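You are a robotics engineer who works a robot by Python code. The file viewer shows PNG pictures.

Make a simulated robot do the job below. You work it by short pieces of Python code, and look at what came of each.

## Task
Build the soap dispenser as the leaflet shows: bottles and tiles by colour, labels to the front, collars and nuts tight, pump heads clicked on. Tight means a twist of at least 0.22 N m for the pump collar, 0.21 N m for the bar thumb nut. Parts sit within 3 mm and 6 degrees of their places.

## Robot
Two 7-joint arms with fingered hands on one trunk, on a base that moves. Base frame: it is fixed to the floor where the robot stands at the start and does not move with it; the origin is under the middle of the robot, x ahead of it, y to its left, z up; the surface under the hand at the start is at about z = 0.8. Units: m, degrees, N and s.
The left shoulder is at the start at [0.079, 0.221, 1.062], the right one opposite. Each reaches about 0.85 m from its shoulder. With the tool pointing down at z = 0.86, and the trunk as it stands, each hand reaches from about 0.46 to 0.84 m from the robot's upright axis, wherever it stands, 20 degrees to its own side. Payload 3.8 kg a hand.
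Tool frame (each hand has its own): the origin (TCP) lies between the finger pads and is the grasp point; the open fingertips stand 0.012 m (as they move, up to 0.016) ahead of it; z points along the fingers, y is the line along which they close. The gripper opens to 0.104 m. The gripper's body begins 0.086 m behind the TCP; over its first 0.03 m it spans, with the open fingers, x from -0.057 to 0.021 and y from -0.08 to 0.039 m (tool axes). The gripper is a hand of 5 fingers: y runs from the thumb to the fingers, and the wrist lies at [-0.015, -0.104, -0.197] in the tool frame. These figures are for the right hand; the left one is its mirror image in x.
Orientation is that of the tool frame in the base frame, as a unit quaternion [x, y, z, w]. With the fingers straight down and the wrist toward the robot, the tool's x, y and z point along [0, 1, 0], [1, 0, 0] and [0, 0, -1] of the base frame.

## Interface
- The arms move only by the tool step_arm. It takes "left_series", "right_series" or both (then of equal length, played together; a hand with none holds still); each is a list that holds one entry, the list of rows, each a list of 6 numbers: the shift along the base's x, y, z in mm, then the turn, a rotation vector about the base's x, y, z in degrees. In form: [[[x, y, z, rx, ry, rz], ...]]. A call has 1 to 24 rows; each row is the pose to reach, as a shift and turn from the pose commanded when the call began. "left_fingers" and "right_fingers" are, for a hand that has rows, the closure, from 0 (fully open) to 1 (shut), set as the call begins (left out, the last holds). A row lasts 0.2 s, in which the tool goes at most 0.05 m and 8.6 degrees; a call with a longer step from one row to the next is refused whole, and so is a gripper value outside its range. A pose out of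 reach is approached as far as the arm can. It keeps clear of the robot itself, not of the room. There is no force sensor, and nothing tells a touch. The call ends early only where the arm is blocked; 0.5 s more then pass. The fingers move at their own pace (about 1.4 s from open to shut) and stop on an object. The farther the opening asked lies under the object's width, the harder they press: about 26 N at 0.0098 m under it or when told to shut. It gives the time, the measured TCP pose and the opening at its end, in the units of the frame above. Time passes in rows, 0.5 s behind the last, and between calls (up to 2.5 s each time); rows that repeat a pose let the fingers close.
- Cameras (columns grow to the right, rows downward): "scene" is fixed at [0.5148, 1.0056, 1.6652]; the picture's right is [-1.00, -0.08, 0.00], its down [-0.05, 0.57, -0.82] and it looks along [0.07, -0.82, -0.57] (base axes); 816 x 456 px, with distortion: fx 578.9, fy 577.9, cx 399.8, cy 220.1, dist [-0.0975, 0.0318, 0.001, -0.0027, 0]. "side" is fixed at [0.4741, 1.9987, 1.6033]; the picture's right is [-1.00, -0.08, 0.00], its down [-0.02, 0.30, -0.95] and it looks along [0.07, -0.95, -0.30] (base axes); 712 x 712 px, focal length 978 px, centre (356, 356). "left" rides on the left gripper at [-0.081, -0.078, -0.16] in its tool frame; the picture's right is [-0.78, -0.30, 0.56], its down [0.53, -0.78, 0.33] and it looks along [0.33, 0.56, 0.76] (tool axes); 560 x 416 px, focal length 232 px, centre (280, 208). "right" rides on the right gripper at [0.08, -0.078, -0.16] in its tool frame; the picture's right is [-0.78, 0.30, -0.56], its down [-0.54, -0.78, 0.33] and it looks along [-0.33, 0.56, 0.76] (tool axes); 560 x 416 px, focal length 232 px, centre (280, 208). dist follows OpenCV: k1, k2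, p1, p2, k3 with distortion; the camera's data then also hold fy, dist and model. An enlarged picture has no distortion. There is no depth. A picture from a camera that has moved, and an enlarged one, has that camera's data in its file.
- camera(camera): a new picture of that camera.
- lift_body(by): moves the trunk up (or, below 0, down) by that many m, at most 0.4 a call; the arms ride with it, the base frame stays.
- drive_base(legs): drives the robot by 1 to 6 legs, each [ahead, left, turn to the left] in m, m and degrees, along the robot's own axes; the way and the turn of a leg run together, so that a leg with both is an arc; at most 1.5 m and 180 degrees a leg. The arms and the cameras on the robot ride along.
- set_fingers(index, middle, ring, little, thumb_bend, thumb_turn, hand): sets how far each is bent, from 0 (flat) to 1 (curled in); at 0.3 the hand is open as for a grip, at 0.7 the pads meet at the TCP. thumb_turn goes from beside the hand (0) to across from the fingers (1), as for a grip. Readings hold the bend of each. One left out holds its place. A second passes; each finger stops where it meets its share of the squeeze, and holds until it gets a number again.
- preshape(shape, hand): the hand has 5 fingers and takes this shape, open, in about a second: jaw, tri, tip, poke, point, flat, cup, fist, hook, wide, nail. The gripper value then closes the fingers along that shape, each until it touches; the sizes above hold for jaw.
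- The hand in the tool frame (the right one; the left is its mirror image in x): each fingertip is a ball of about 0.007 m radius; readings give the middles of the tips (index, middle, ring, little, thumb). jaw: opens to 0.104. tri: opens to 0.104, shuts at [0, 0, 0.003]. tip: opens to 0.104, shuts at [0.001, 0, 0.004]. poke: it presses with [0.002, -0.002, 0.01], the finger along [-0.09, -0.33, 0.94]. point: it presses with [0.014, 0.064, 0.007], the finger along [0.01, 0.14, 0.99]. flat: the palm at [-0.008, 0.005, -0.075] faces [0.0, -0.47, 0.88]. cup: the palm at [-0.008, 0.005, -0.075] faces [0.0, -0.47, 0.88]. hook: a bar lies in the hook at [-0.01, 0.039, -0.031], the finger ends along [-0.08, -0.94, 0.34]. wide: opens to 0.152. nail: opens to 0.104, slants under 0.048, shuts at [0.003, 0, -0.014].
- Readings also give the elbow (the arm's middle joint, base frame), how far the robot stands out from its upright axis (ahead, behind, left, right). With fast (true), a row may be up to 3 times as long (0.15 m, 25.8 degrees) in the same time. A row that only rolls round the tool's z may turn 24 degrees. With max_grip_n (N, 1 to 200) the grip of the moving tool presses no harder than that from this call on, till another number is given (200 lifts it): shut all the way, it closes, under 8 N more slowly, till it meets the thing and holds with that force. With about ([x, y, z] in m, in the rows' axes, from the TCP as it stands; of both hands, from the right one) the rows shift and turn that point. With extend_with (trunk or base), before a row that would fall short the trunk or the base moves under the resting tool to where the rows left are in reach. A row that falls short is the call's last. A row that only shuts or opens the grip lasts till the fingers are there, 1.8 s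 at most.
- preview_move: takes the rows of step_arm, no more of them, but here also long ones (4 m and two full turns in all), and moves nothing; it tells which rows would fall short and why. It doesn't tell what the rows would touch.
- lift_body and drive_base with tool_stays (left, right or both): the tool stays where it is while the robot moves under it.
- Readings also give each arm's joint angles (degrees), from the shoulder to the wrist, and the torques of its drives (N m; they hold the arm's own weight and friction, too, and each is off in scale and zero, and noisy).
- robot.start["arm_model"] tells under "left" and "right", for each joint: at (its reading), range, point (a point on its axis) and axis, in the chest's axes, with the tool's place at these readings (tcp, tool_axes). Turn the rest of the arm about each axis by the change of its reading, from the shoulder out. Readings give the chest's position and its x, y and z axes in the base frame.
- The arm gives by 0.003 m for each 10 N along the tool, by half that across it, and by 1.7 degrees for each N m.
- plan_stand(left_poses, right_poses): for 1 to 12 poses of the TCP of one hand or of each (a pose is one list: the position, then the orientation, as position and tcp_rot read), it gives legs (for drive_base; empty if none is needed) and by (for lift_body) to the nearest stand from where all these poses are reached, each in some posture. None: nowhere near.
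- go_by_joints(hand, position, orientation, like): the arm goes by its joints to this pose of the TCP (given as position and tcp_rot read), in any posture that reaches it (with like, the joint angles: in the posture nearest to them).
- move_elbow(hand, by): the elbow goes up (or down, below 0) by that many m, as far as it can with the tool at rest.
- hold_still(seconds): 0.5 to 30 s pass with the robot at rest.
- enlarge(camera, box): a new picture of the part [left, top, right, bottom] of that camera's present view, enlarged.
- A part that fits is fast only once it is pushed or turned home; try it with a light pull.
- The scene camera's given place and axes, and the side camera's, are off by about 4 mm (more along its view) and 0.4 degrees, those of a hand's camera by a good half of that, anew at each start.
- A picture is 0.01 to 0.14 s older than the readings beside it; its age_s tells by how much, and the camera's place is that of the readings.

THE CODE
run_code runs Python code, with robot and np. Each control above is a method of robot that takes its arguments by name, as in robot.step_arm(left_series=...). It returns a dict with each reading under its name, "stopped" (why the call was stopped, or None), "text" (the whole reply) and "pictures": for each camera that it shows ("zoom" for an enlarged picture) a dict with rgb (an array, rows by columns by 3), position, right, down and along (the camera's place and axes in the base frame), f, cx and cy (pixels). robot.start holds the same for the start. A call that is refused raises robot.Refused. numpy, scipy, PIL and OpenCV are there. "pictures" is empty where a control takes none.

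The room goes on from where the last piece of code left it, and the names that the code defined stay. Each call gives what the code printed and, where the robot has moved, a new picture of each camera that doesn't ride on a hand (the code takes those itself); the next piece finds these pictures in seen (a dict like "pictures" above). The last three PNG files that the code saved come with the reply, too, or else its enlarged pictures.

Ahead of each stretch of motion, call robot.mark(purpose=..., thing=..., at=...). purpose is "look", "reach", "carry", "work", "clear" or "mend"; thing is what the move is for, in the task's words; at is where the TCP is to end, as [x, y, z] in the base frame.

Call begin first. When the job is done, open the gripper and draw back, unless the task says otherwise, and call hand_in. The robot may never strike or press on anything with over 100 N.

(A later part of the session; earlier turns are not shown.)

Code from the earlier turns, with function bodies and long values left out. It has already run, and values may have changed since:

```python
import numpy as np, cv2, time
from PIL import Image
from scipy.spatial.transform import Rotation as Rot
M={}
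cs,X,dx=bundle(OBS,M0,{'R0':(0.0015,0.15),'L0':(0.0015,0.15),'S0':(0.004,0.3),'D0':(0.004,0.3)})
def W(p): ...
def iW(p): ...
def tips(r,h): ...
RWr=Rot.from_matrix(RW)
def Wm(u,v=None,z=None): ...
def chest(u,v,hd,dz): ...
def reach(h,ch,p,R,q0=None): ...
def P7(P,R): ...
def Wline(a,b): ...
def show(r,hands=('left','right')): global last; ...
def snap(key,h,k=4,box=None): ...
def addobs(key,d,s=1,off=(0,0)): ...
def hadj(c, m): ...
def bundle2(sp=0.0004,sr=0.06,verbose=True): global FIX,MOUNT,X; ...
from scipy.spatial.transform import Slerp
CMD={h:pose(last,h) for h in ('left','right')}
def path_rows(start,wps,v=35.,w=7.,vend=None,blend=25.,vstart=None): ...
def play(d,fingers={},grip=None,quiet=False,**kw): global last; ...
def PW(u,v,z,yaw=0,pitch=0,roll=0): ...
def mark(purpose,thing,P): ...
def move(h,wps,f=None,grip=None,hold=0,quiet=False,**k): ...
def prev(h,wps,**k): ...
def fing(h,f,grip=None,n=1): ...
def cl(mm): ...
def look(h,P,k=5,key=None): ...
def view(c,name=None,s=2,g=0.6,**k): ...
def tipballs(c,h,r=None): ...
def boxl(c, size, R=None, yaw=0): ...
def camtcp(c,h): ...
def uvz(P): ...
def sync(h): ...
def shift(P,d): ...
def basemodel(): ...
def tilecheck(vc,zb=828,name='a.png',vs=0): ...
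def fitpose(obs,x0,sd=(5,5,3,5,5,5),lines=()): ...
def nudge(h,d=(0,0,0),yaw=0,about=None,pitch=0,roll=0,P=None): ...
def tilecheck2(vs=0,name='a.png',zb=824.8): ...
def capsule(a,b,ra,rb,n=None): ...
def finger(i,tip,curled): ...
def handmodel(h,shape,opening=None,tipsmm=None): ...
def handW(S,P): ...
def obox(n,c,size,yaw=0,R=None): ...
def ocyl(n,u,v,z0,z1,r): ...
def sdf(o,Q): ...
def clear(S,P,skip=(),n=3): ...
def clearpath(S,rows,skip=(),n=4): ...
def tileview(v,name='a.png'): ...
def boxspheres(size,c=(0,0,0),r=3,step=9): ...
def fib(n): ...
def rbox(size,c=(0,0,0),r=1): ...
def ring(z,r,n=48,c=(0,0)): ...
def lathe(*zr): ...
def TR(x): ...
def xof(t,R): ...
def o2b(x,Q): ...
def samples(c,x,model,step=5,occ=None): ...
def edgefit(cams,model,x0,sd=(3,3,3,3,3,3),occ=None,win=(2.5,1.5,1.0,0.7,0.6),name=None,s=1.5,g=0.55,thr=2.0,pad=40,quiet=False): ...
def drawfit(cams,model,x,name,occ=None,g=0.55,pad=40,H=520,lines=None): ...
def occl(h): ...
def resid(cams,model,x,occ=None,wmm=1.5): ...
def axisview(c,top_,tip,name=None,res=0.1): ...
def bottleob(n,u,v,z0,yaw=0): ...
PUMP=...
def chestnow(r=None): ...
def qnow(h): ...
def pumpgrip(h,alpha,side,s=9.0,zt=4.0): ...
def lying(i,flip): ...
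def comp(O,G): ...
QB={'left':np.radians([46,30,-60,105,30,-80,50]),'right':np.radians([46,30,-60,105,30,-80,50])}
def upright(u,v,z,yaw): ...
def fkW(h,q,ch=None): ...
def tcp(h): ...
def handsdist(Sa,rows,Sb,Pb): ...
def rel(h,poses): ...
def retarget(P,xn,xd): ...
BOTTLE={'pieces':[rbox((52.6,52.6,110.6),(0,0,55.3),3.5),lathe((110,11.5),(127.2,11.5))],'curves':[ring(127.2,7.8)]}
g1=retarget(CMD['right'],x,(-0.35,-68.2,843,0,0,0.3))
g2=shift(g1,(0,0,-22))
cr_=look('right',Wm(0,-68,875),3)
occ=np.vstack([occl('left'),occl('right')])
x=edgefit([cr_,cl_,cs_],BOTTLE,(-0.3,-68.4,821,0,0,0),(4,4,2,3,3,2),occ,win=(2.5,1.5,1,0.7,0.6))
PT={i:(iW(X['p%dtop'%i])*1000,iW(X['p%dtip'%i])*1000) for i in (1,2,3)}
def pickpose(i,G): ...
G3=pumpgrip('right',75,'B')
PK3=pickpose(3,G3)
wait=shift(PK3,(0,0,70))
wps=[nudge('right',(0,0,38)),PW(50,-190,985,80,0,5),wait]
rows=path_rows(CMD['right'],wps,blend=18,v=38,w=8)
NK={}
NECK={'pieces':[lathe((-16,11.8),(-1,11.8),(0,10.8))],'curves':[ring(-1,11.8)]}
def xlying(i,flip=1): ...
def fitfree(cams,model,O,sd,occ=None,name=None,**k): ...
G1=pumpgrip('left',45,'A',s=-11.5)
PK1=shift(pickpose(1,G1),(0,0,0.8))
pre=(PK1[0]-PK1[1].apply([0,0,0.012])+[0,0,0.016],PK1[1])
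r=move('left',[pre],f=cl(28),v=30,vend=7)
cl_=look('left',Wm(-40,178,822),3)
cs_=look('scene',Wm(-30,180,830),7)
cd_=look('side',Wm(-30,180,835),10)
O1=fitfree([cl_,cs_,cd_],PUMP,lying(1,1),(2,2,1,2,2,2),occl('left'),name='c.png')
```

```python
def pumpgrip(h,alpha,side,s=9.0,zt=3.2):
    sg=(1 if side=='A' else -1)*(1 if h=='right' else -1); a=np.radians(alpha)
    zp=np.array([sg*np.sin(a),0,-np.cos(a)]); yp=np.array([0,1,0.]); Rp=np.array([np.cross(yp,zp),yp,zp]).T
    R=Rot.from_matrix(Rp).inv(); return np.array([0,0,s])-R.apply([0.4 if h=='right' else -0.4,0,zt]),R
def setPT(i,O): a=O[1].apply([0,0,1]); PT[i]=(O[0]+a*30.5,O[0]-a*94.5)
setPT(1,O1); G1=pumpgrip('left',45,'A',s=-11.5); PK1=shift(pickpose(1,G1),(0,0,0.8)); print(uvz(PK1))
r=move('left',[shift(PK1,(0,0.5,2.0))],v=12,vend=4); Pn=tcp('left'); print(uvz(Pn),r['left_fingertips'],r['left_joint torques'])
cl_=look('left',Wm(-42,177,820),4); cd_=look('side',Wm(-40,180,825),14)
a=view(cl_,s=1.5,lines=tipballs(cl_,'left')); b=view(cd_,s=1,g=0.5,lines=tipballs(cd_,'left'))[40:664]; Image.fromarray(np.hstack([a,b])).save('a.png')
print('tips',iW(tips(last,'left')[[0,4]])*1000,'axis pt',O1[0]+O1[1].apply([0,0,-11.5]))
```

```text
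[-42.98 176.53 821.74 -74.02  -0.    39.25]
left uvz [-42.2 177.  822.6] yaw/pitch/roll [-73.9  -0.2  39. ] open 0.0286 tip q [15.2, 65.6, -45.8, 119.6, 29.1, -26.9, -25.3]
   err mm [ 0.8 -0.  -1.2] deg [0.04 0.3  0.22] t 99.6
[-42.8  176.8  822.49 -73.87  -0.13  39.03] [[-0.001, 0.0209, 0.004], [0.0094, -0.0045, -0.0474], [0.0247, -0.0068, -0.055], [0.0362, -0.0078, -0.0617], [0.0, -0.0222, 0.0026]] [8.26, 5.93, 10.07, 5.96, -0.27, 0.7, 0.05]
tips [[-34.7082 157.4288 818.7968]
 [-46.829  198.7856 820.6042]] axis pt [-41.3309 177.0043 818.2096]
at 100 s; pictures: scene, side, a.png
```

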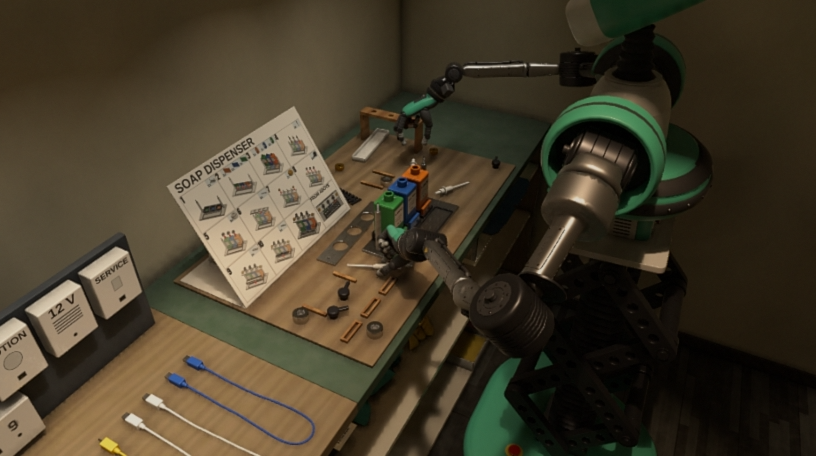

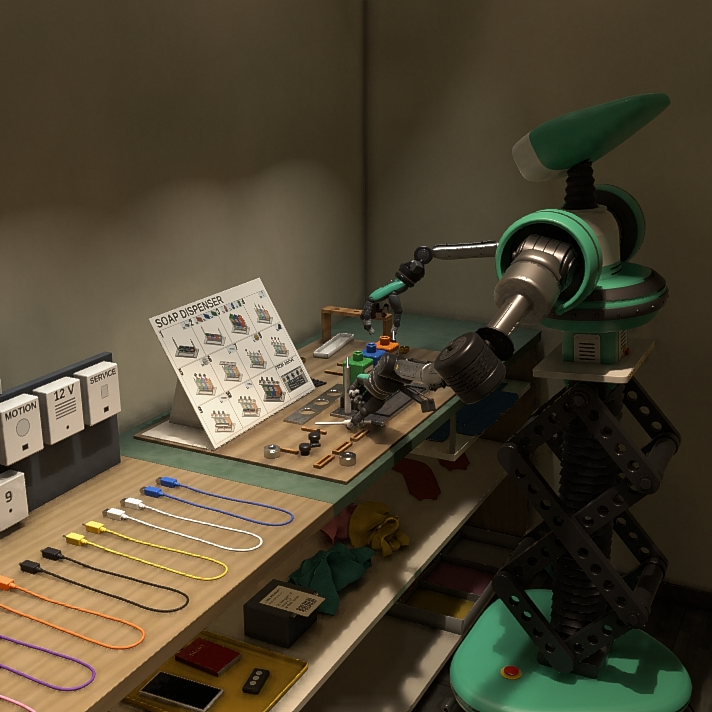

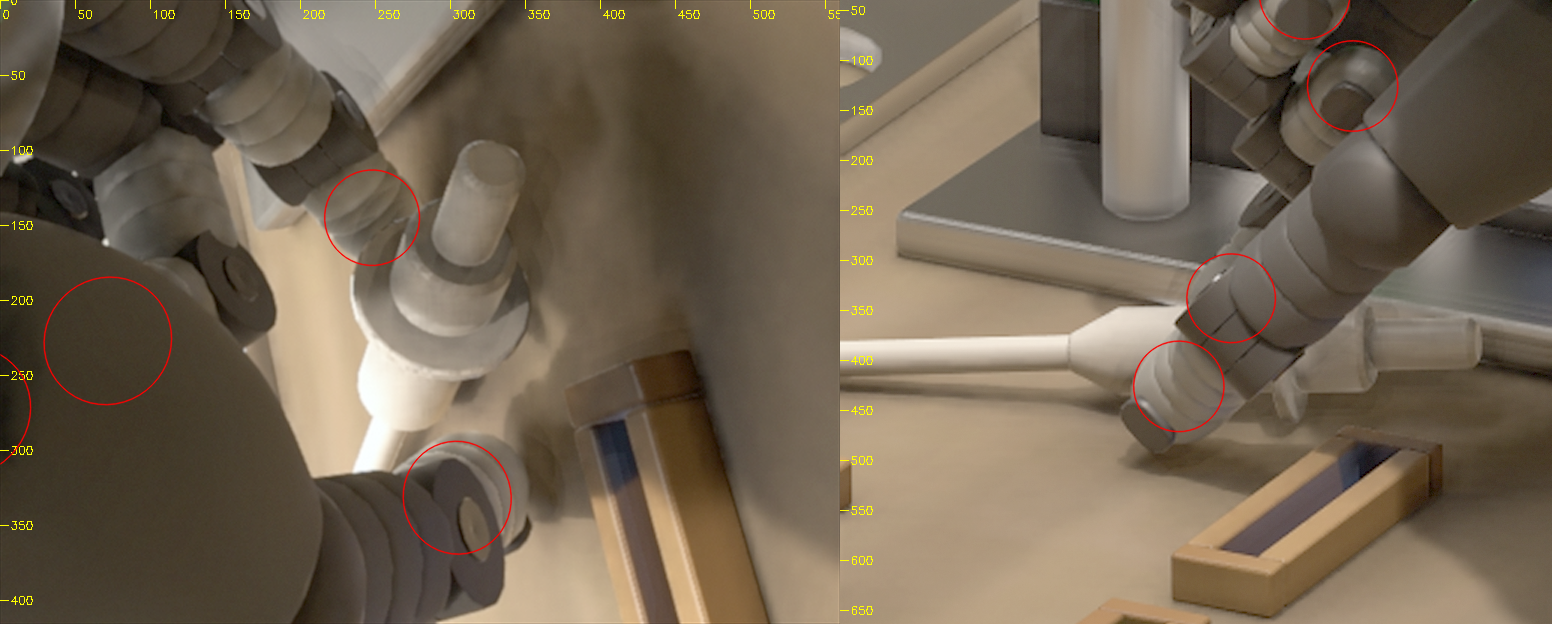

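```python
r=fing('left',1.0,grip=10); print(r['left_fingertips'],uvz(tcp('left')))
def objin(P,O):
    """object pose O (work frame) as seen from the tool pose P"""
    return P[1].inv().apply(W(O[0]/1000)-P[0])*1000, P[1].inv()*RWr*O[1]
def objat(P,H): return iW(P[0]+P[1].apply(H[0]/1000))*1000, RWr.inv()*P[1]*H[1]
def toolfor(O,H): R=RWr*O[1]*H[1].inv(); return W(O[0]/1000)-R.apply(H[0]/1000),R
Pg=tcp('left'); H1=objin(Pg,O1)
mark('carry','pump',Wm(0,68,1035))
r=move('left',[nudge('left',(-3,2,32))],v=14,vstart=4); Pn=tcp('left'); print(r['left_fingertips'])
On=objat(Pn,H1); cl_=look('left',W(On[0]/1000),3); cs_=look('scene',Wm(-30,180,850),7); cd_=look('side',Wm(-30,180,855),10)
On=fitfree([cl_,cs_,cd_],PUMP,On,(2,2,2,5,5,5),occl('left'),name='a.png',win=(4,2.5,1.5,1,0.7,0.6))
```

```text
left uvz [-42.1 177.  822.6] yaw/pitch/roll [-73.9  -0.2  39. ] open 0.0101 tip q [15.2, 65.6, -45.8, 119.6, 29.1, -26.9, -25.2]
   err mm [ 0.9  0.  -1.2] deg [0.04 0.3  0.22] t 100.9
[[-0.001, 0.0117, 0.004], [0.0088, -0.0036, -0.0488], [0.0248, -0.0067, -0.0569], [0.037, -0.0081, -0.0637], [0.0001, -0.0123, 0.0028]] [-42.74 176.84 822.51 -73.85  -0.12  39.04]
left uvz [-45.4 178.2 855.7] yaw/pitch/roll [-73.9  -0.2  39. ] open 0.0101 tip q [16.5, 69.8, -44.1, 124.6, 32.3, -29.2, -23.9]
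   err mm [ 0.6 -0.9 -0.1] deg [0.04 0.3  0.22] t 102.2
[[-0.001, 0.0117, 0.004], [0.0095, -0.003, -0.0583], [0.0251, -0.0064, -0.065], [0.0372, -0.0063, -0.07], [0.0001, -0.0123, 0.0028]]
fit [-54.9  174.85 852.22] axis [-0.9545 -0.2827  0.0951] moved [ 0.45 -0.12 -0.31  0.73  0.66 -1.35]
at 102 s; pictures: scene, side, a.png
```

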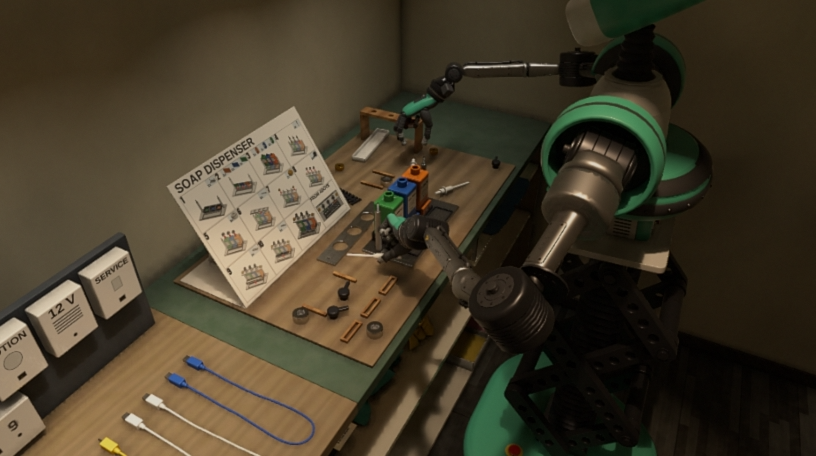

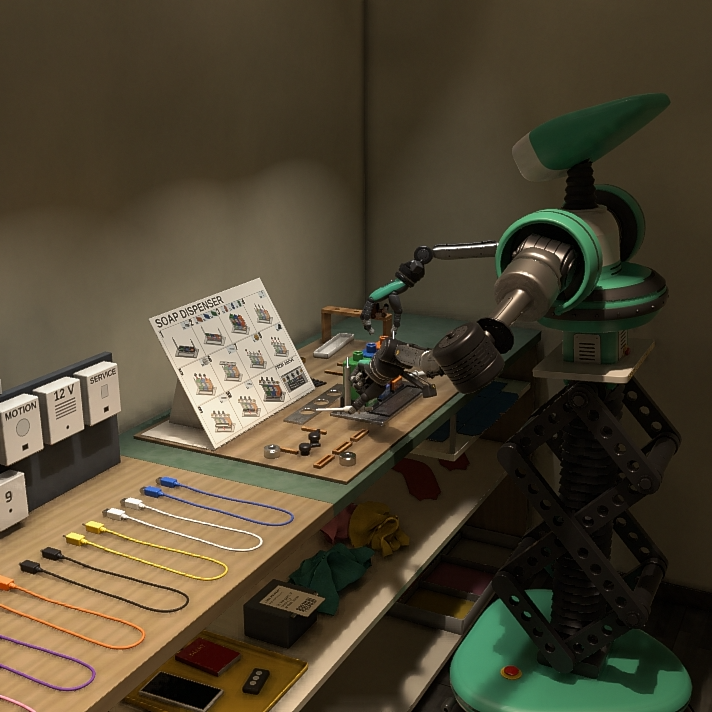

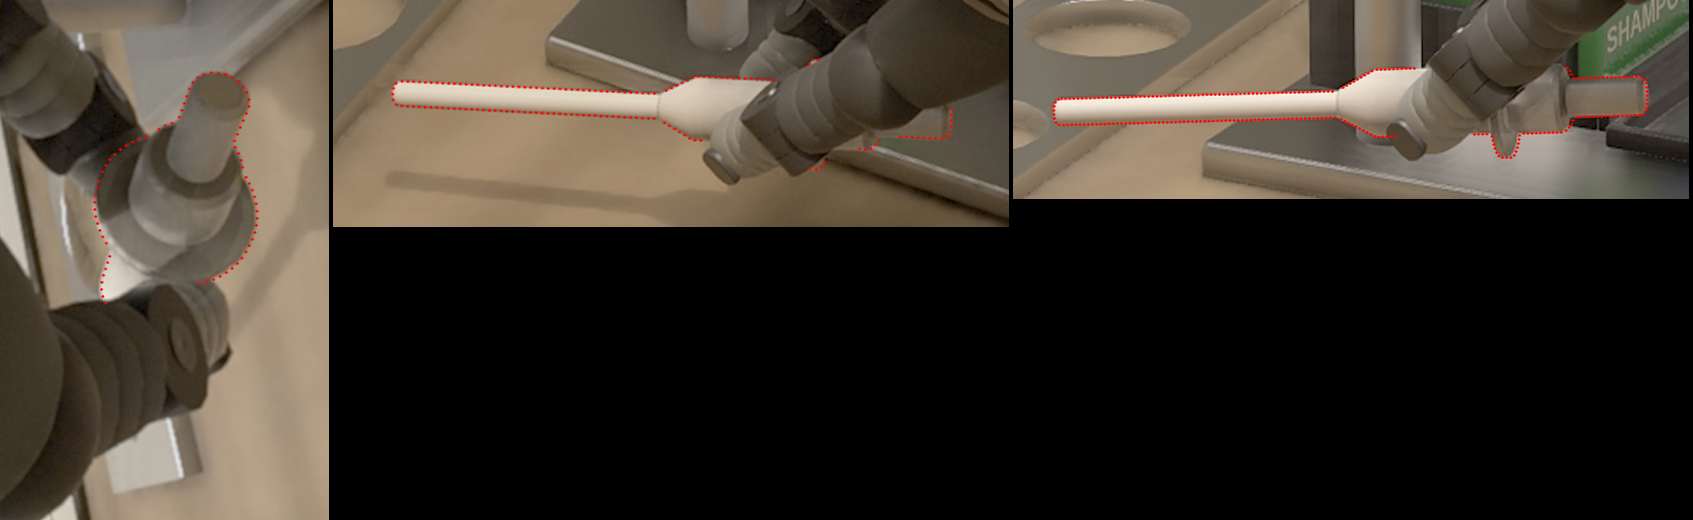

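```python
H1=objin(Pn,On)
def pumpspheres(H):
    A=np.vstack([capsule((0,0,27),(0,0,15),4,4),capsule((0,0,8),(0,0,-26),7.2,7.2),[[0,0,1,12]],capsule((0,0,-30),(0,0,-93),3,3)]); A[:,:3]=H[0]+H[1].apply(A[:,:3]); return A
def upright_like(u,v,z,yaw,H):
    """upright pump pose such that the tool's y points along yaw"""
    y=H[1].inv().apply([0,1,0]); return np.array([u,v,z],float),Rot.from_euler('z',yaw-np.degrees(np.arctan2(y[1],y[0])),degrees=True)
def mid(Pa,Pb,t,uvzmm): return (Wm(uvzmm),Slerp([0,1],Rot.concatenate([Pa[1],Pb[1]]))(t))
def ikpath(h,rows,step=3):
    q=qnow(h); ch=chestnow(); out=[]
    for P in rows[::step]+[rows[-1]]:
        q,e,m,J=reach(h,ch,P[0],P[1],q); out.append('%.0f/%.0f%s'%(m,J[3][2]*1000,'!' if e>2e-3 else ''))
    print('ik margin/elbow z',' '.join(out),np.round(np.degrees(q)))
g=toolfor(upright_like(0.3,68.2,943.2+95+9,-30,H1),H1); print(uvz(g))
S=np.vstack([handmodel('left','tip',10),pumpspheres(H1)])
wps=[mid(CMD['left'],g,0.2,(-50,175,950)),mid(CMD['left'],g,0.75,(-25,135,1055)),shift(g,(0,8,14)),g]
rows=path_rows(CMD['left'],wps,blend=20,v=35,w=7.5,vend=6); print(len(rows),clearpath(S,rows)); ikpath('left',rows); prev('left',wps)
r=play({'left':rows}); Pn=tcp('left'); print(uvz(Pn),r['left_fingertips'])
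On=objat(Pn,H1); cl_=look('left',W(On[0]/1000)-[0,0,0.03],2.5); cs_=look('scene',Wm(0,68,1005),6); cd_=look('side',Wm(0,68,1005),10)
On=fitfree([cl_,cs_,cd_],PUMP,On,(2,2,2,5,5,5),occl('left'),name='a.png',win=(4,2.5,1.5,1,0.7,0.6)); print('tip',On[0]+On[1].apply([0,0,-95]))
```

```text
[   2.15   72.17 1037.93  -30.35    0.49  -45.48]
15 [(9.2, 'b_greenN', (56, 0, 61), 14), (22.4, 'studL', (56, 0, 61), 11), (25.3, 'b_green', (56, 0, 61), 14), (35.0, 'postL', (26, 25, -33), 0)]
ik margin/elbow z 17/1118 17/1145 26/1128 35/1119 44/1094 46/1083 [ 49.  48. -38.  98. 100. -64.  15.]
every row is in reach
left fingertips at the last pose, as now bent (base frame): [[0.642, -0.119, 1.037], [0.674, -0.076, 1.073], [0.684, -0.064, 1.066], [0.694, -0.057, 1.061], [0.628, -0.099, 1.036]]
left uvz [   1.9   71.4 1038.3] yaw/pitch/roll [-30.3   0.4 -45.5] open 0.0101 tip q [49.1, 48.1, -38.8, 98.6, 99.7, -63.4, 15.4]
   err mm [-0.2 -0.8  0.3] deg [-0.03  0.08  0.03] t 105.7
[   2.4    71.54 1037.31  -30.25    0.4   -45.41] [[-0.001, 0.0117, 0.004], [0.0086, -0.0017, -0.0588], [0.0246, -0.0047, -0.0662], [0.0379, -0.0048, -0.0711], [0.0001, -0.0123, 0.0028]]
fit [   0.77   68.03 1046.03] axis [ 0.0013 -0.0026  1.    ] moved [ 0.22  0.47 -0.55  4.37 -0.05  0.06]
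tip [  0.6463  68.2729 951.0333]
at 106 s; pictures: scene, side, a.png
```

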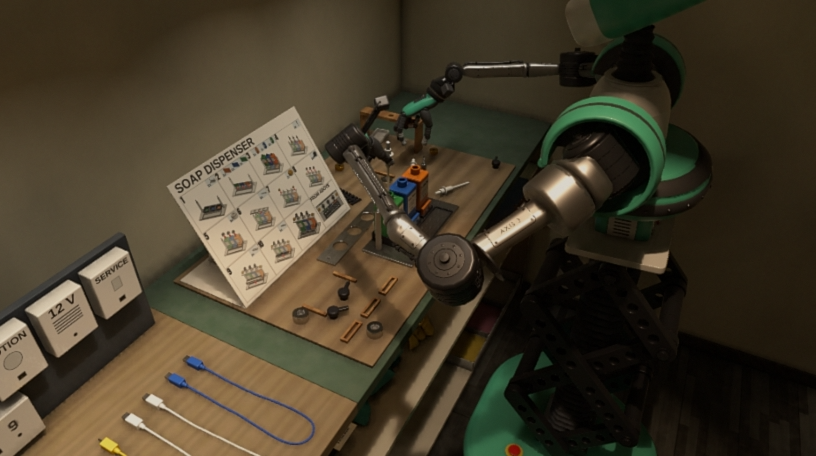

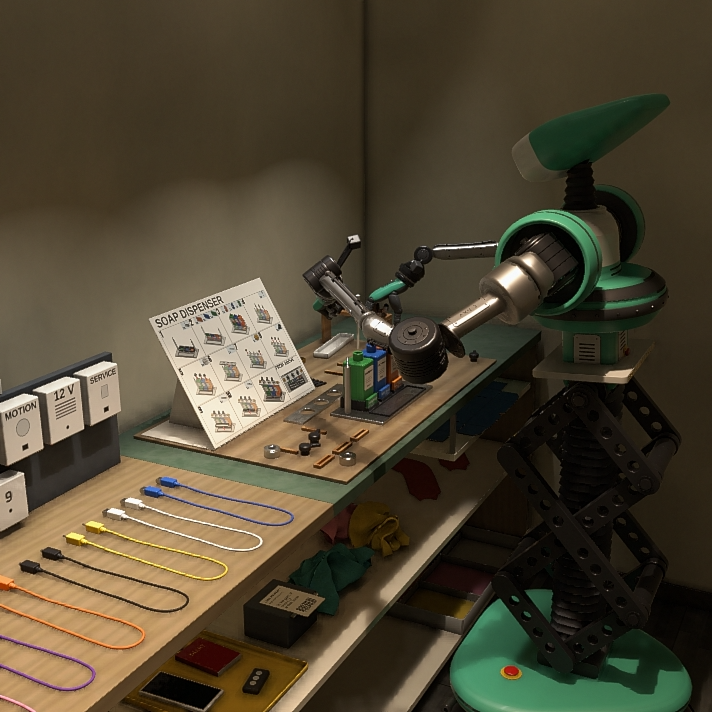

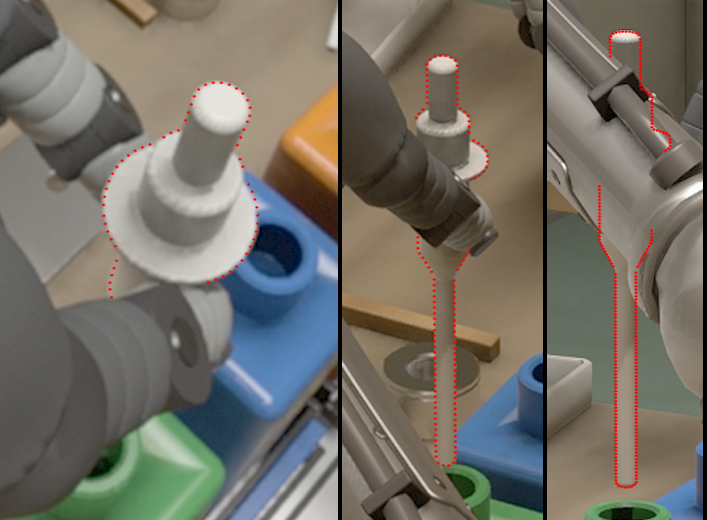

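```python
g=nudge('left',(-0.3,0,-79.0)); rows=path_rows(CMD['left'],[g],v=18,vend=4,vstart=6); print(clearpath(handmodel('left','tip',10),rows),clear(handmodel('left','tip',32),g))
r=play({'left':rows}); Pn=tcp('left'); print(uvz(Pn),r['left_fingertips'],r['left_joint torques'])
On=objat(Pn,H1); cl_=look('left',W(On[0]/1000),4); cs_=look('scene',Wm(0,68,965),10); cd_=look('side',Wm(0,68,965),14)
PUMPTOP={'pieces':PUMP['pieces'][:3]+[lathe((1,7),(-22,7))],'curves':[]}
On=fitfree([cl_,cs_,cd_],PUMPTOP,On,(2,2,2,.1,1,1),occl('left'),name='a.png'); view(cl_,'b.png',s=1.5);
```

```text
[(5.8, 'b_greenN', (0, -10, 5), 6), (21.9, 'b_green', (0, -10, 5), 6), (26.1, 'studL', (0, -23, -18), 6), (37.1, 'postL', (41, 11, -40), 6)] [(9.4, 'b_greenN', (0, -21, 5)), (21.7, 'b_green', (0, -21, 5)), (26.4, 'studL', (0, -31, -19))]
left uvz [  3.4  71.7 958.9] yaw/pitch/roll [-30.3   0.3 -45.4] open 0.0101 tip q [41.8, 46.0, -40.0, 94.3, 98.4, -58.5, 6.6]
   err mm [ 1.6 -0.5 -0.1] deg [ 0.15  0.03 -0.03] t 107.6
[  3.52  72.28 959.35 -30.27   0.4  -45.26] [[-0.001, 0.0117, 0.004], [0.0086, -0.0017, -0.0588], [0.0246, -0.0047, -0.0662], [0.0379, -0.0048, -0.0711], [0.0001, -0.0123, 0.0028]] [15.76, 3.69, 10.84, 4.95, 0.28, 0.54, -0.08]
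fit [  1.86  68.57 968.11] axis [ 0.0086 -0.016   0.9998] moved [ 0.19  0.3  -0.49 -0.   -0.55  0.7 ]
at 108 s; pictures: scene, side, a.png, b.png
```

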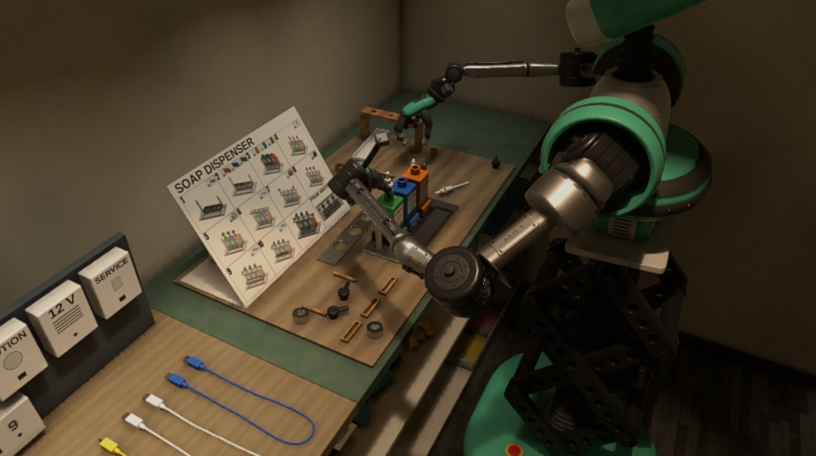

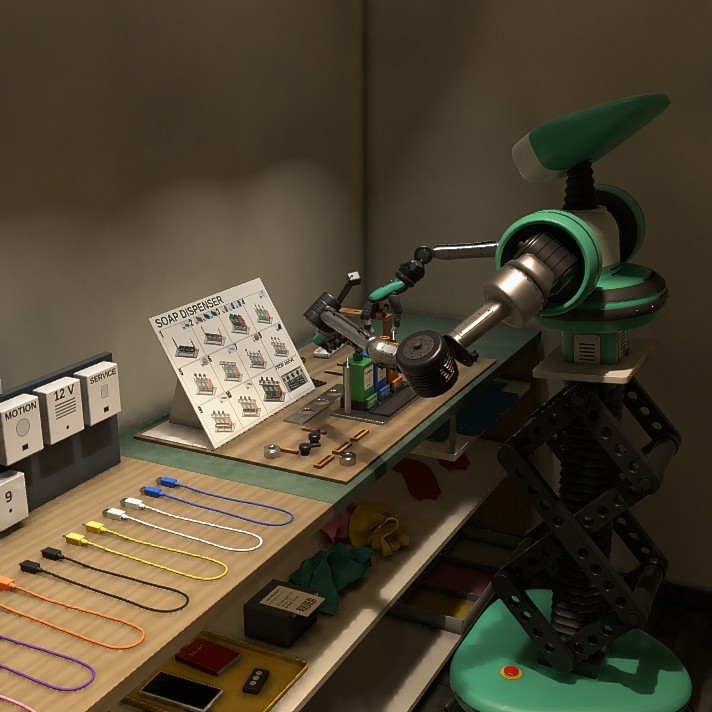

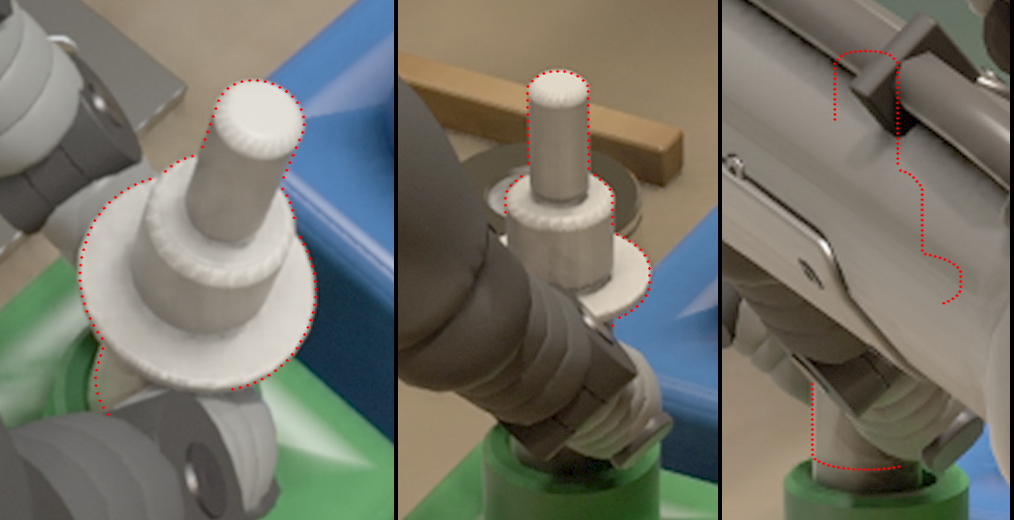

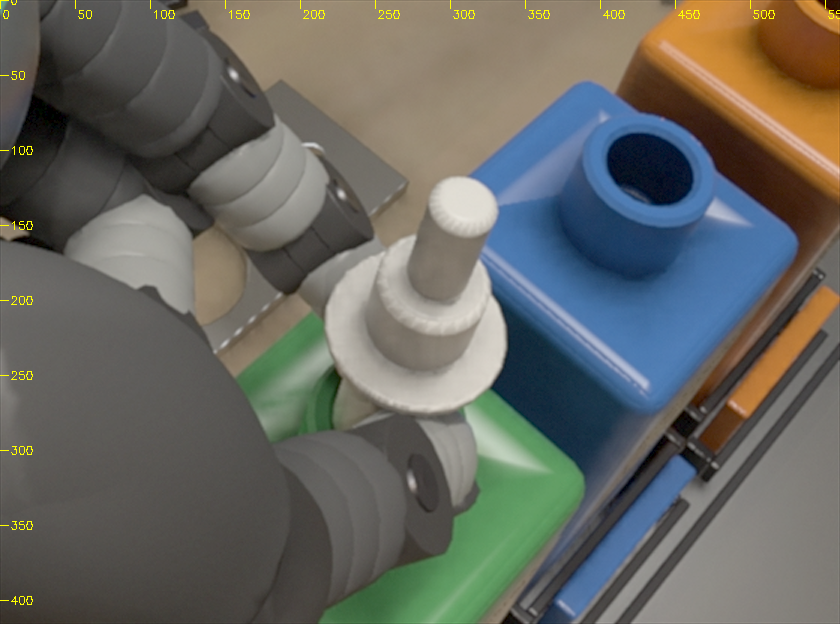

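```python
r=play({'left':[nudge('left',(-1.3,0,-1.5))]},quiet=True)
r=fing('left',cl(36))
cl_=look('left',Wm(0,68,950),4); cs_=look('scene',Wm(0,68,955),10)
PUMPSEAT={'pieces':PUMP['pieces'][:3],'curves':[]}
x=edgefit([cl_,cs_],PUMPSEAT,(0.5,68.2,943.2,0,0,0),(2,2,3,.01,1,1),occl('left'),name='a.png')
```

```text
left uvz [  1.1  72.  957.9] yaw/pitch/roll [-30.3   0.3 -45.4] open 0.0347 tip q [41.3, 46.2, -40.0, 94.7, 98.3, -58.3, 6.6]
   err mm [ 0.6 -0.2  0.4] deg [ 0.15  0.03 -0.03] t 110.0
fit [  0.22  67.4  942.77   0.     0.21   0.43] sd [0.1  0.18 0.31 0.01 0.32 0.43] n [85, 23]
at 110 s; pictures: scene, side, a.png
```

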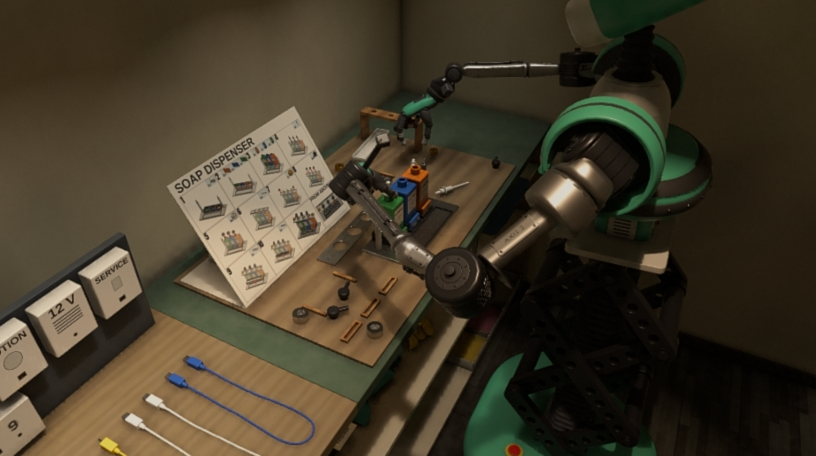

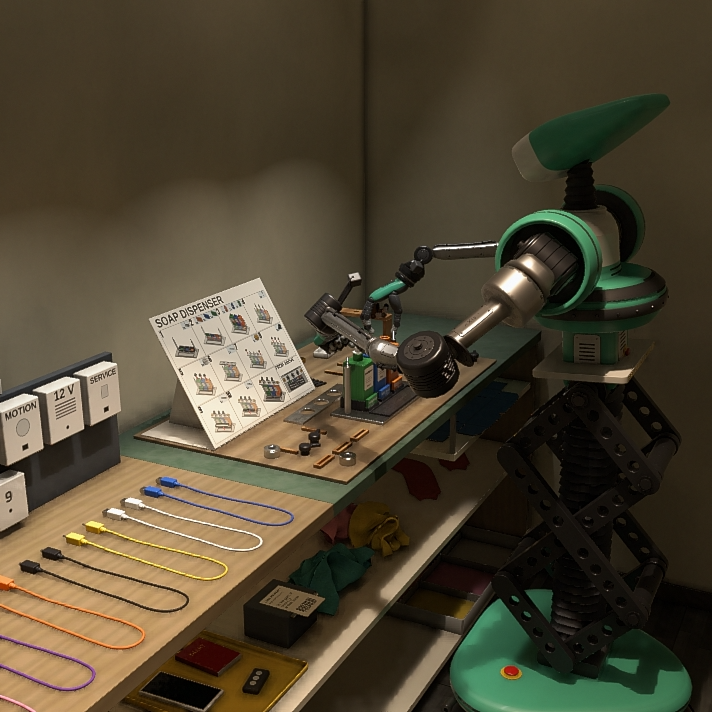

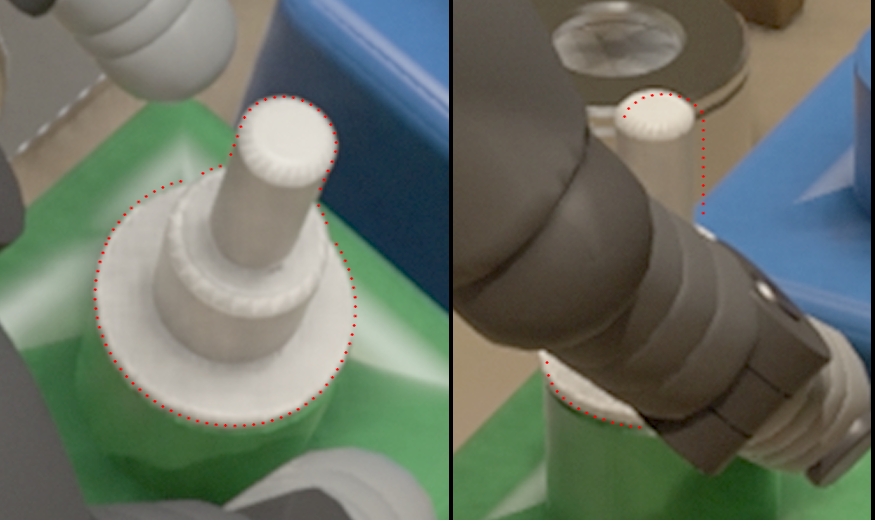

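```python
def armspheres(J):
    J=J*1000; A=np.vstack([capsule(J[1],J[3],50,42,8),[[*J[3],72]],capsule(J[3],J[5],40,28,12),[[*J[5],48]]]); return A/1000
def blocked(Sp,cam,pts):
    C=M['S0' if cam=='scene' else 'D0'].pos; out=[]
    for P in pts:
        D=Wm(P)-C; L=np.linalg.norm(D); D/=L; E=Sp[:,:3]-C; t=E@D; d=np.sqrt((E*E).sum(1)-t*t)-Sp[:,3]; out.append(int(d[t<L].min()*1000) if (t<L).any() else 999)
    return out
def bodyat(h,P,shape='tri',op=40,q0=None):
    q,e,m,J=reach(h,chestnow(),P[0],P[1],qnow(h) if q0 is None else q0); return np.vstack([armspheres(J),handW(handmodel(h,shape,op),P)]),m,e
pts=[(0,0,945),(0,0,1030),(0,-68,945),(0,-68,1030)]
for n,(u,v) in (('A',(31.9,391.5)),('B',(-122.8,354.8))):
    for yaw in (-30,0,30):
        for z in (860,900):
            Sp,m,e=bodyat('left',PW(u,v,z,yaw),q0=QB['left']); print(n,yaw,z,round(m),blocked(Sp,'scene',pts),blocked(Sp,'side',pts))
```

```text
A -30 860 62 [106, 152, 124, 161] [-29, 33, -19, 41]
A -30 900 58 [86, 132, 107, 151] [-16, 9, -28, 20]
A 0 860 49 [95, 143, 117, 163] [-32, 30, -22, 39]
A 0 900 46 [72, 116, 94, 140] [-7, 4, -23, 15]
A 30 860 45 [81, 124, 106, 154] [-25, 32, -18, 43]
A 30 900 42 [56, 97, 82, 127] [-6, 5, -24, 19]
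B -30 860 26 [99, 134, 107, 129] [-20, 40, -11, 34]
B -30 900 22 [66, 114, 86, 125] [-37, 5, -24, 13]
B 0 860 16 [86, 133, 103, 128] [-3, 44, -12, 49]
B 0 900 12 [53, 102, 69, 117] [-12, 12, -28, 11]
B 30 860 12 [56, 113, 75, 132] [11, 43, -9, 41]
B 30 900 8 [26, 79, 41, 97] [-5, 18, -17, 8]
at 110 s; pictures: none, as the robot has not moved
```

```python
def stemob(n,u,v): ocyl(n+'a',u,v,943,945.2,12); ocyl(n+'b',u,v,945,957.7,7.2); ocyl(n+'c',u,v,957,973.7,4)
stemob('p_green',0.4,67.8)
waitL=PW(31.9,391.5,865,0)
wl=[(CMD['left'][0]-CMD['left'][1].apply([0,0,0.04]),CMD['left'][1]),PW(30,260,965,-12,0,-18),waitL]
rowsL=path_rows(CMD['left'],wl,blend=18,v=38); print(len(rowsL),clearpath(handmodel('left','tip',36),rowsL)); ikpath('left',rowsL)
cr_=look('right',Wm(90,-245,818),3); cs_=look('scene',Wm(90,-245,818),8)
O3=fitfree([cr_,cs_,M['R1']],PUMP,lying(3,1),(2,2,1,2,2,2),None,name='a.png'); setPT(3,O3)
G3=pumpgrip('right',75,'B',s=-11.5); PK3=shift(pickpose(3,G3),(0,0,1.0)); print(uvz(PK3))
pre=shift(PK3,(0,0,18)); rowsR=path_rows(CMD['right'],[pre],v=8,vend=3,vstart=3); print(len(rowsR),clearpath(handmodel('right','tip',28),rowsR+[PK3]))
mark('reach','pump',PK3)
r=robot.preshape(shape='tip',hand='right'); last=r
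r=play({'left':rowsL,'right':rowsR},{'right':cl(28)}); print(uvz(tcp('right')),r['right_fingertips'])
cr_=look('right',Wm(90,-245,818),3); view(cr_,'b.png',s=1.5,lines=tipballs(cr_,'right'))
O3b=fitfree([cr_],PUMP,O3,(2,2,.01,1,.01,.01),occl('right'))
```

```text
12 [(15.5, 'p_greenc', (-1, 24, 5), 0), (15.7, 'p_greenb', (-1, 24, 5), 0), (21.5, 'p_greena', (-1, 24, 5), 0), (24.9, 'b_greenN', (-1, 24, 5), 0)]
ik margin/elbow z 51/1060 46/1097 42/1130 46/1134 49/1130 [ 32.  72. -41.  95.  59. -45.  24.]
fit [  99.93 -266.04  815.4 ] axis [ 0.3892 -0.9116  0.1319] moved [ 0.66 -0.96 -4.51 -0.69  1.66 -1.73]
[  95.77 -256.3   818.     23.12   -0.      7.42]
9 [(-2.1, 'board', (0, -19, 5), 9), (37.5, 'rack', (-42, 18, -35), 0), (37.8, 'rack1', (-42, 18, -35), 0), (66.2, 'colC', (3, 33, -23), 9)]
left uvz [ 33.  386.1 862.4] yaw/pitch/roll [-0.1  0.3 -0. ] open 0.0347 tip q [32.6, 72.0, -42.2, 95.4, 58.1, -44.4, 24.6]
right uvz [  96.3 -256.9  836.7] yaw/pitch/roll [23.3  0.3  7.7] open 0.0277 tip q [57.5, 51.1, -67.3, 79.5, 76.1, -41.8, 1.7]
   err mm [ 1.1 -5.4 -2.6] deg [-0.03 -0.25 -0.12] t 114.0
   err mm [ 0.5 -0.6  0.7] deg [ 0.37 -0.15  0.15] t 114.0
[  95.48 -257.03  837.47   23.27    0.24    7.66] [[0.0005, 0.0213, 0.0037], [-0.0091, -0.0039, -0.0464], [-0.0249, -0.0072, -0.0552], [-0.0364, -0.008, -0.0613], [-0.0003, -0.0226, 0.0035]]
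fit [ 102.18 -265.95  815.4 ] axis [ 0.3828 -0.9144  0.1319] moved [ 2.25  0.09  0.   -0.4  -0.    0.  ]
at 114 s; pictures: scene, side, a.png, b.png
```

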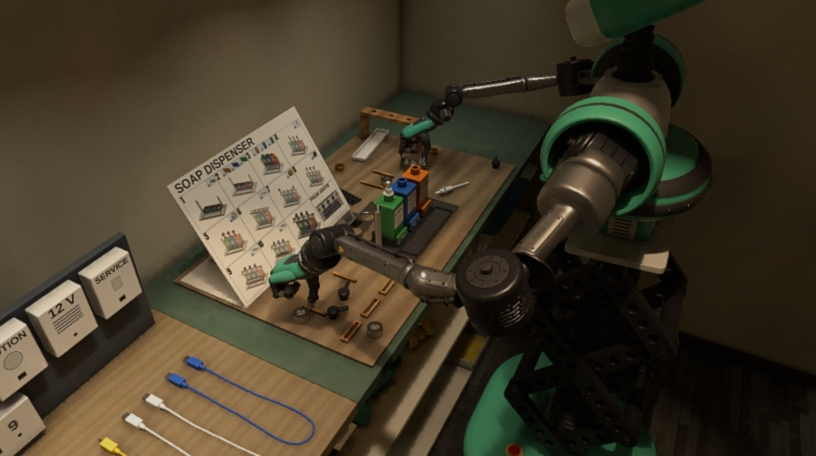

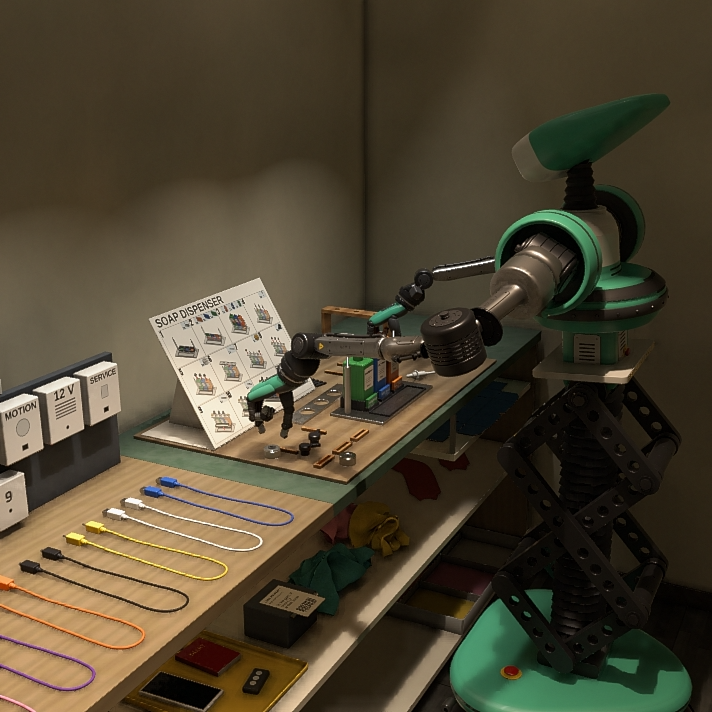

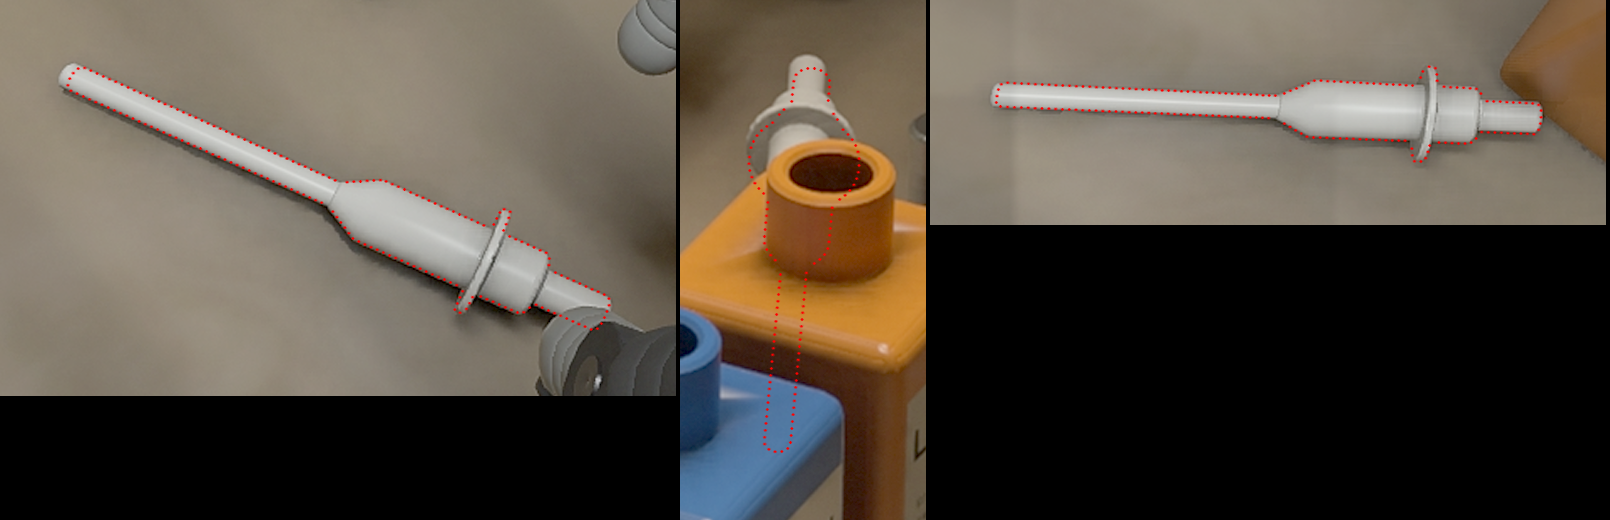

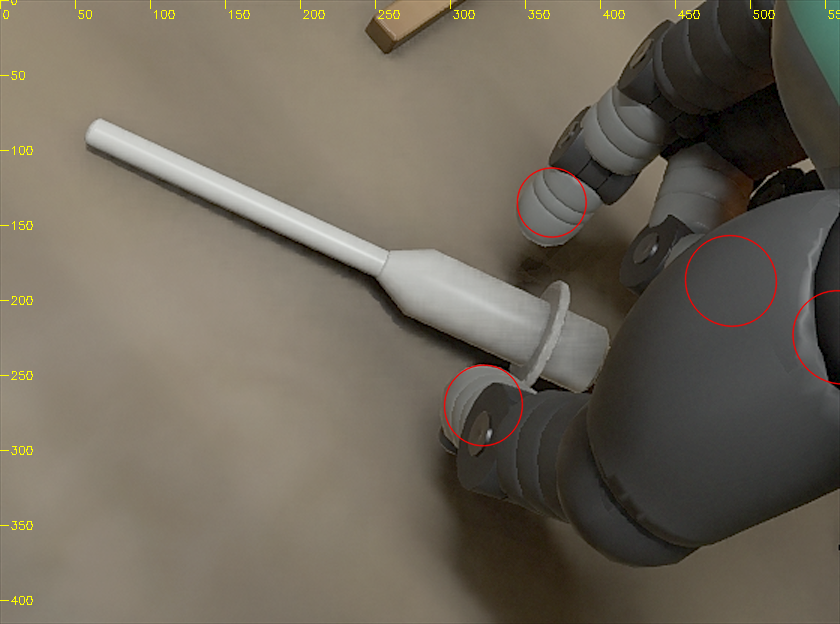

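```python
def lyingat(u,v,az,z=819.6,slope=0.1):
    a=np.array([np.cos(np.radians(az))*np.sqrt(1-slope**2),np.sin(np.radians(az))*np.sqrt(1-slope**2),slope]); y=np.cross([0,0,1],a); y/=np.linalg.norm(y)
    return np.array([u,v,z]),Rot.from_matrix(np.array([np.cross(y,a),y,a]).T)
O3=fitfree([cr_],PUMP,lyingat(99.5,-265,-66.5),(2,2,.01,2,.01,.01),occl('right'),name='a.png')
O3r=fitfree([M['R1'],M['R2'],M['S0'],M['D0']],PUMP,lyingat(99.5,-265,-66.5),(2,2,1,2,.5,.5),None)
setPT(3,O3); PK3=shift(pickpose(3,G3),(0,0,1.0)); print(uvz(PK3))
```

```text
fit [ 100.01 -265.63  819.6 ] axis [ 0.3965 -0.9126  0.1   ] moved [ 0.51 -0.63 -0.   -0.02  0.   -0.  ]
fit [  99.31 -265.06  819.7 ] axis [ 0.4016 -0.9109  0.0949] moved [-0.19 -0.06  0.1   0.28 -0.2   0.23]
[  95.81 -255.97  822.54   23.48   -0.      9.26]
at 114 s; pictures: a.png
```

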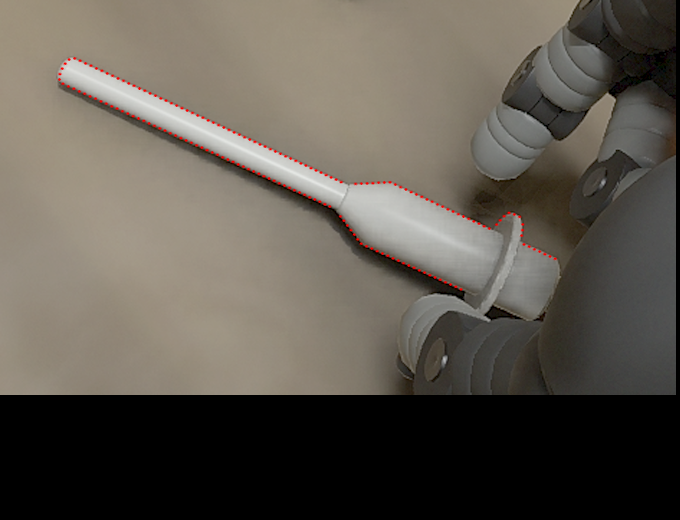

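```python
r=move('right',[shift(PK3,(-0.3,0.6,-0.6))],v=10,vend=4); Pn=tcp('right'); print(uvz(Pn),r['right_joint torques'])
ft=np.array(r['right_fingertips'])[[0,4]]; T=iW(Pn[0]+Pn[1].apply(ft))*1000; print(T.mean(0),O3[0]+O3[1].apply([0,0,-11.5]))
if abs(T.mean(0)[2]-819.6)<1.2:
    r=fing('right',1.0,grip=10); print(r['right_fingertips']); Pg=tcp('right'); H3=objin(Pg,O3)
    mark('carry','pump',Wm(0,0,1035))
    r=move('right',[nudge('right',(-3,3,40))],v=16,vstart=4); Pn=tcp('right'); print(r['right_fingertips'])
    On=objat(Pn,H3); cr_=look('right',W(On[0]/1000)+[-0.01,0.03,0],2.5); cs_=look('scene',Wm(85,-240,858),8)
    On=fitfree([cr_,cs_],PUMP,On,(1.5,1.5,1,4,4,4),occl('right'),name='a.png',win=(3,2.5,1.5,1,0.7,0.6))
```

```text
right uvz [  94.7 -255.   822.6] yaw/pitch/roll [23.2 -0.1  8.9] open 0.0277 tip q [57.5, 50.2, -69.2, 77.0, 79.2, -39.8, -0.7]
   err mm [-0.8  0.3  0.6] deg [-0.36 -0.02 -0.26] t 115.0
[  94.04 -255.28  822.48   23.24   -0.09    8.96] [11.68, 2.18, 6.79, 5.01, 0.22, 0.66, 0.28]
[  93.1803 -254.9305  818.9371] [  95.4499 -255.1323  818.45  ]
right uvz [  94.7 -255.2  822.6] yaw/pitch/roll [23.2 -0.1  8.9] open 0.0091 tip q [57.5, 50.2, -69.2, 77.0, 79.2, -39.8, -0.7]
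   err mm [-0.8  0.2  0.6] deg [-0.36 -0.02 -0.26] t 116.5
[[0.0021, 0.0106, 0.0042], [-0.0096, -0.0026, -0.0523], [-0.0246, -0.0069, -0.0601], [-0.0359, -0.0064, -0.0661], [0.0001, -0.0133, 0.0035]]
right uvz [  91.9 -252.   860.7] yaw/pitch/roll [23.2  0.   8.9] open 0.0086 tip q [59.9, 52.8, -67.8, 82.3, 78.0, -43.9, 3.3]
   err mm [-0.6  0.4 -1.3] deg [-0.3  -0.17 -0.27] t 117.8
[[0.0021, 0.0106, 0.0042], [-0.0086, -0.0016, -0.0588], [-0.0249, -0.0045, -0.0658], [-0.036, -0.0061, -0.0691], [0.0001, -0.0133, 0.0035]]
fit [  97.31 -264.03  856.58] axis [ 0.3732 -0.9202  0.1183] moved [-0.3  -2.09 -2.14 -1.44 -0.09 -1.15]
at 118 s; pictures: scene, side, a.png
```

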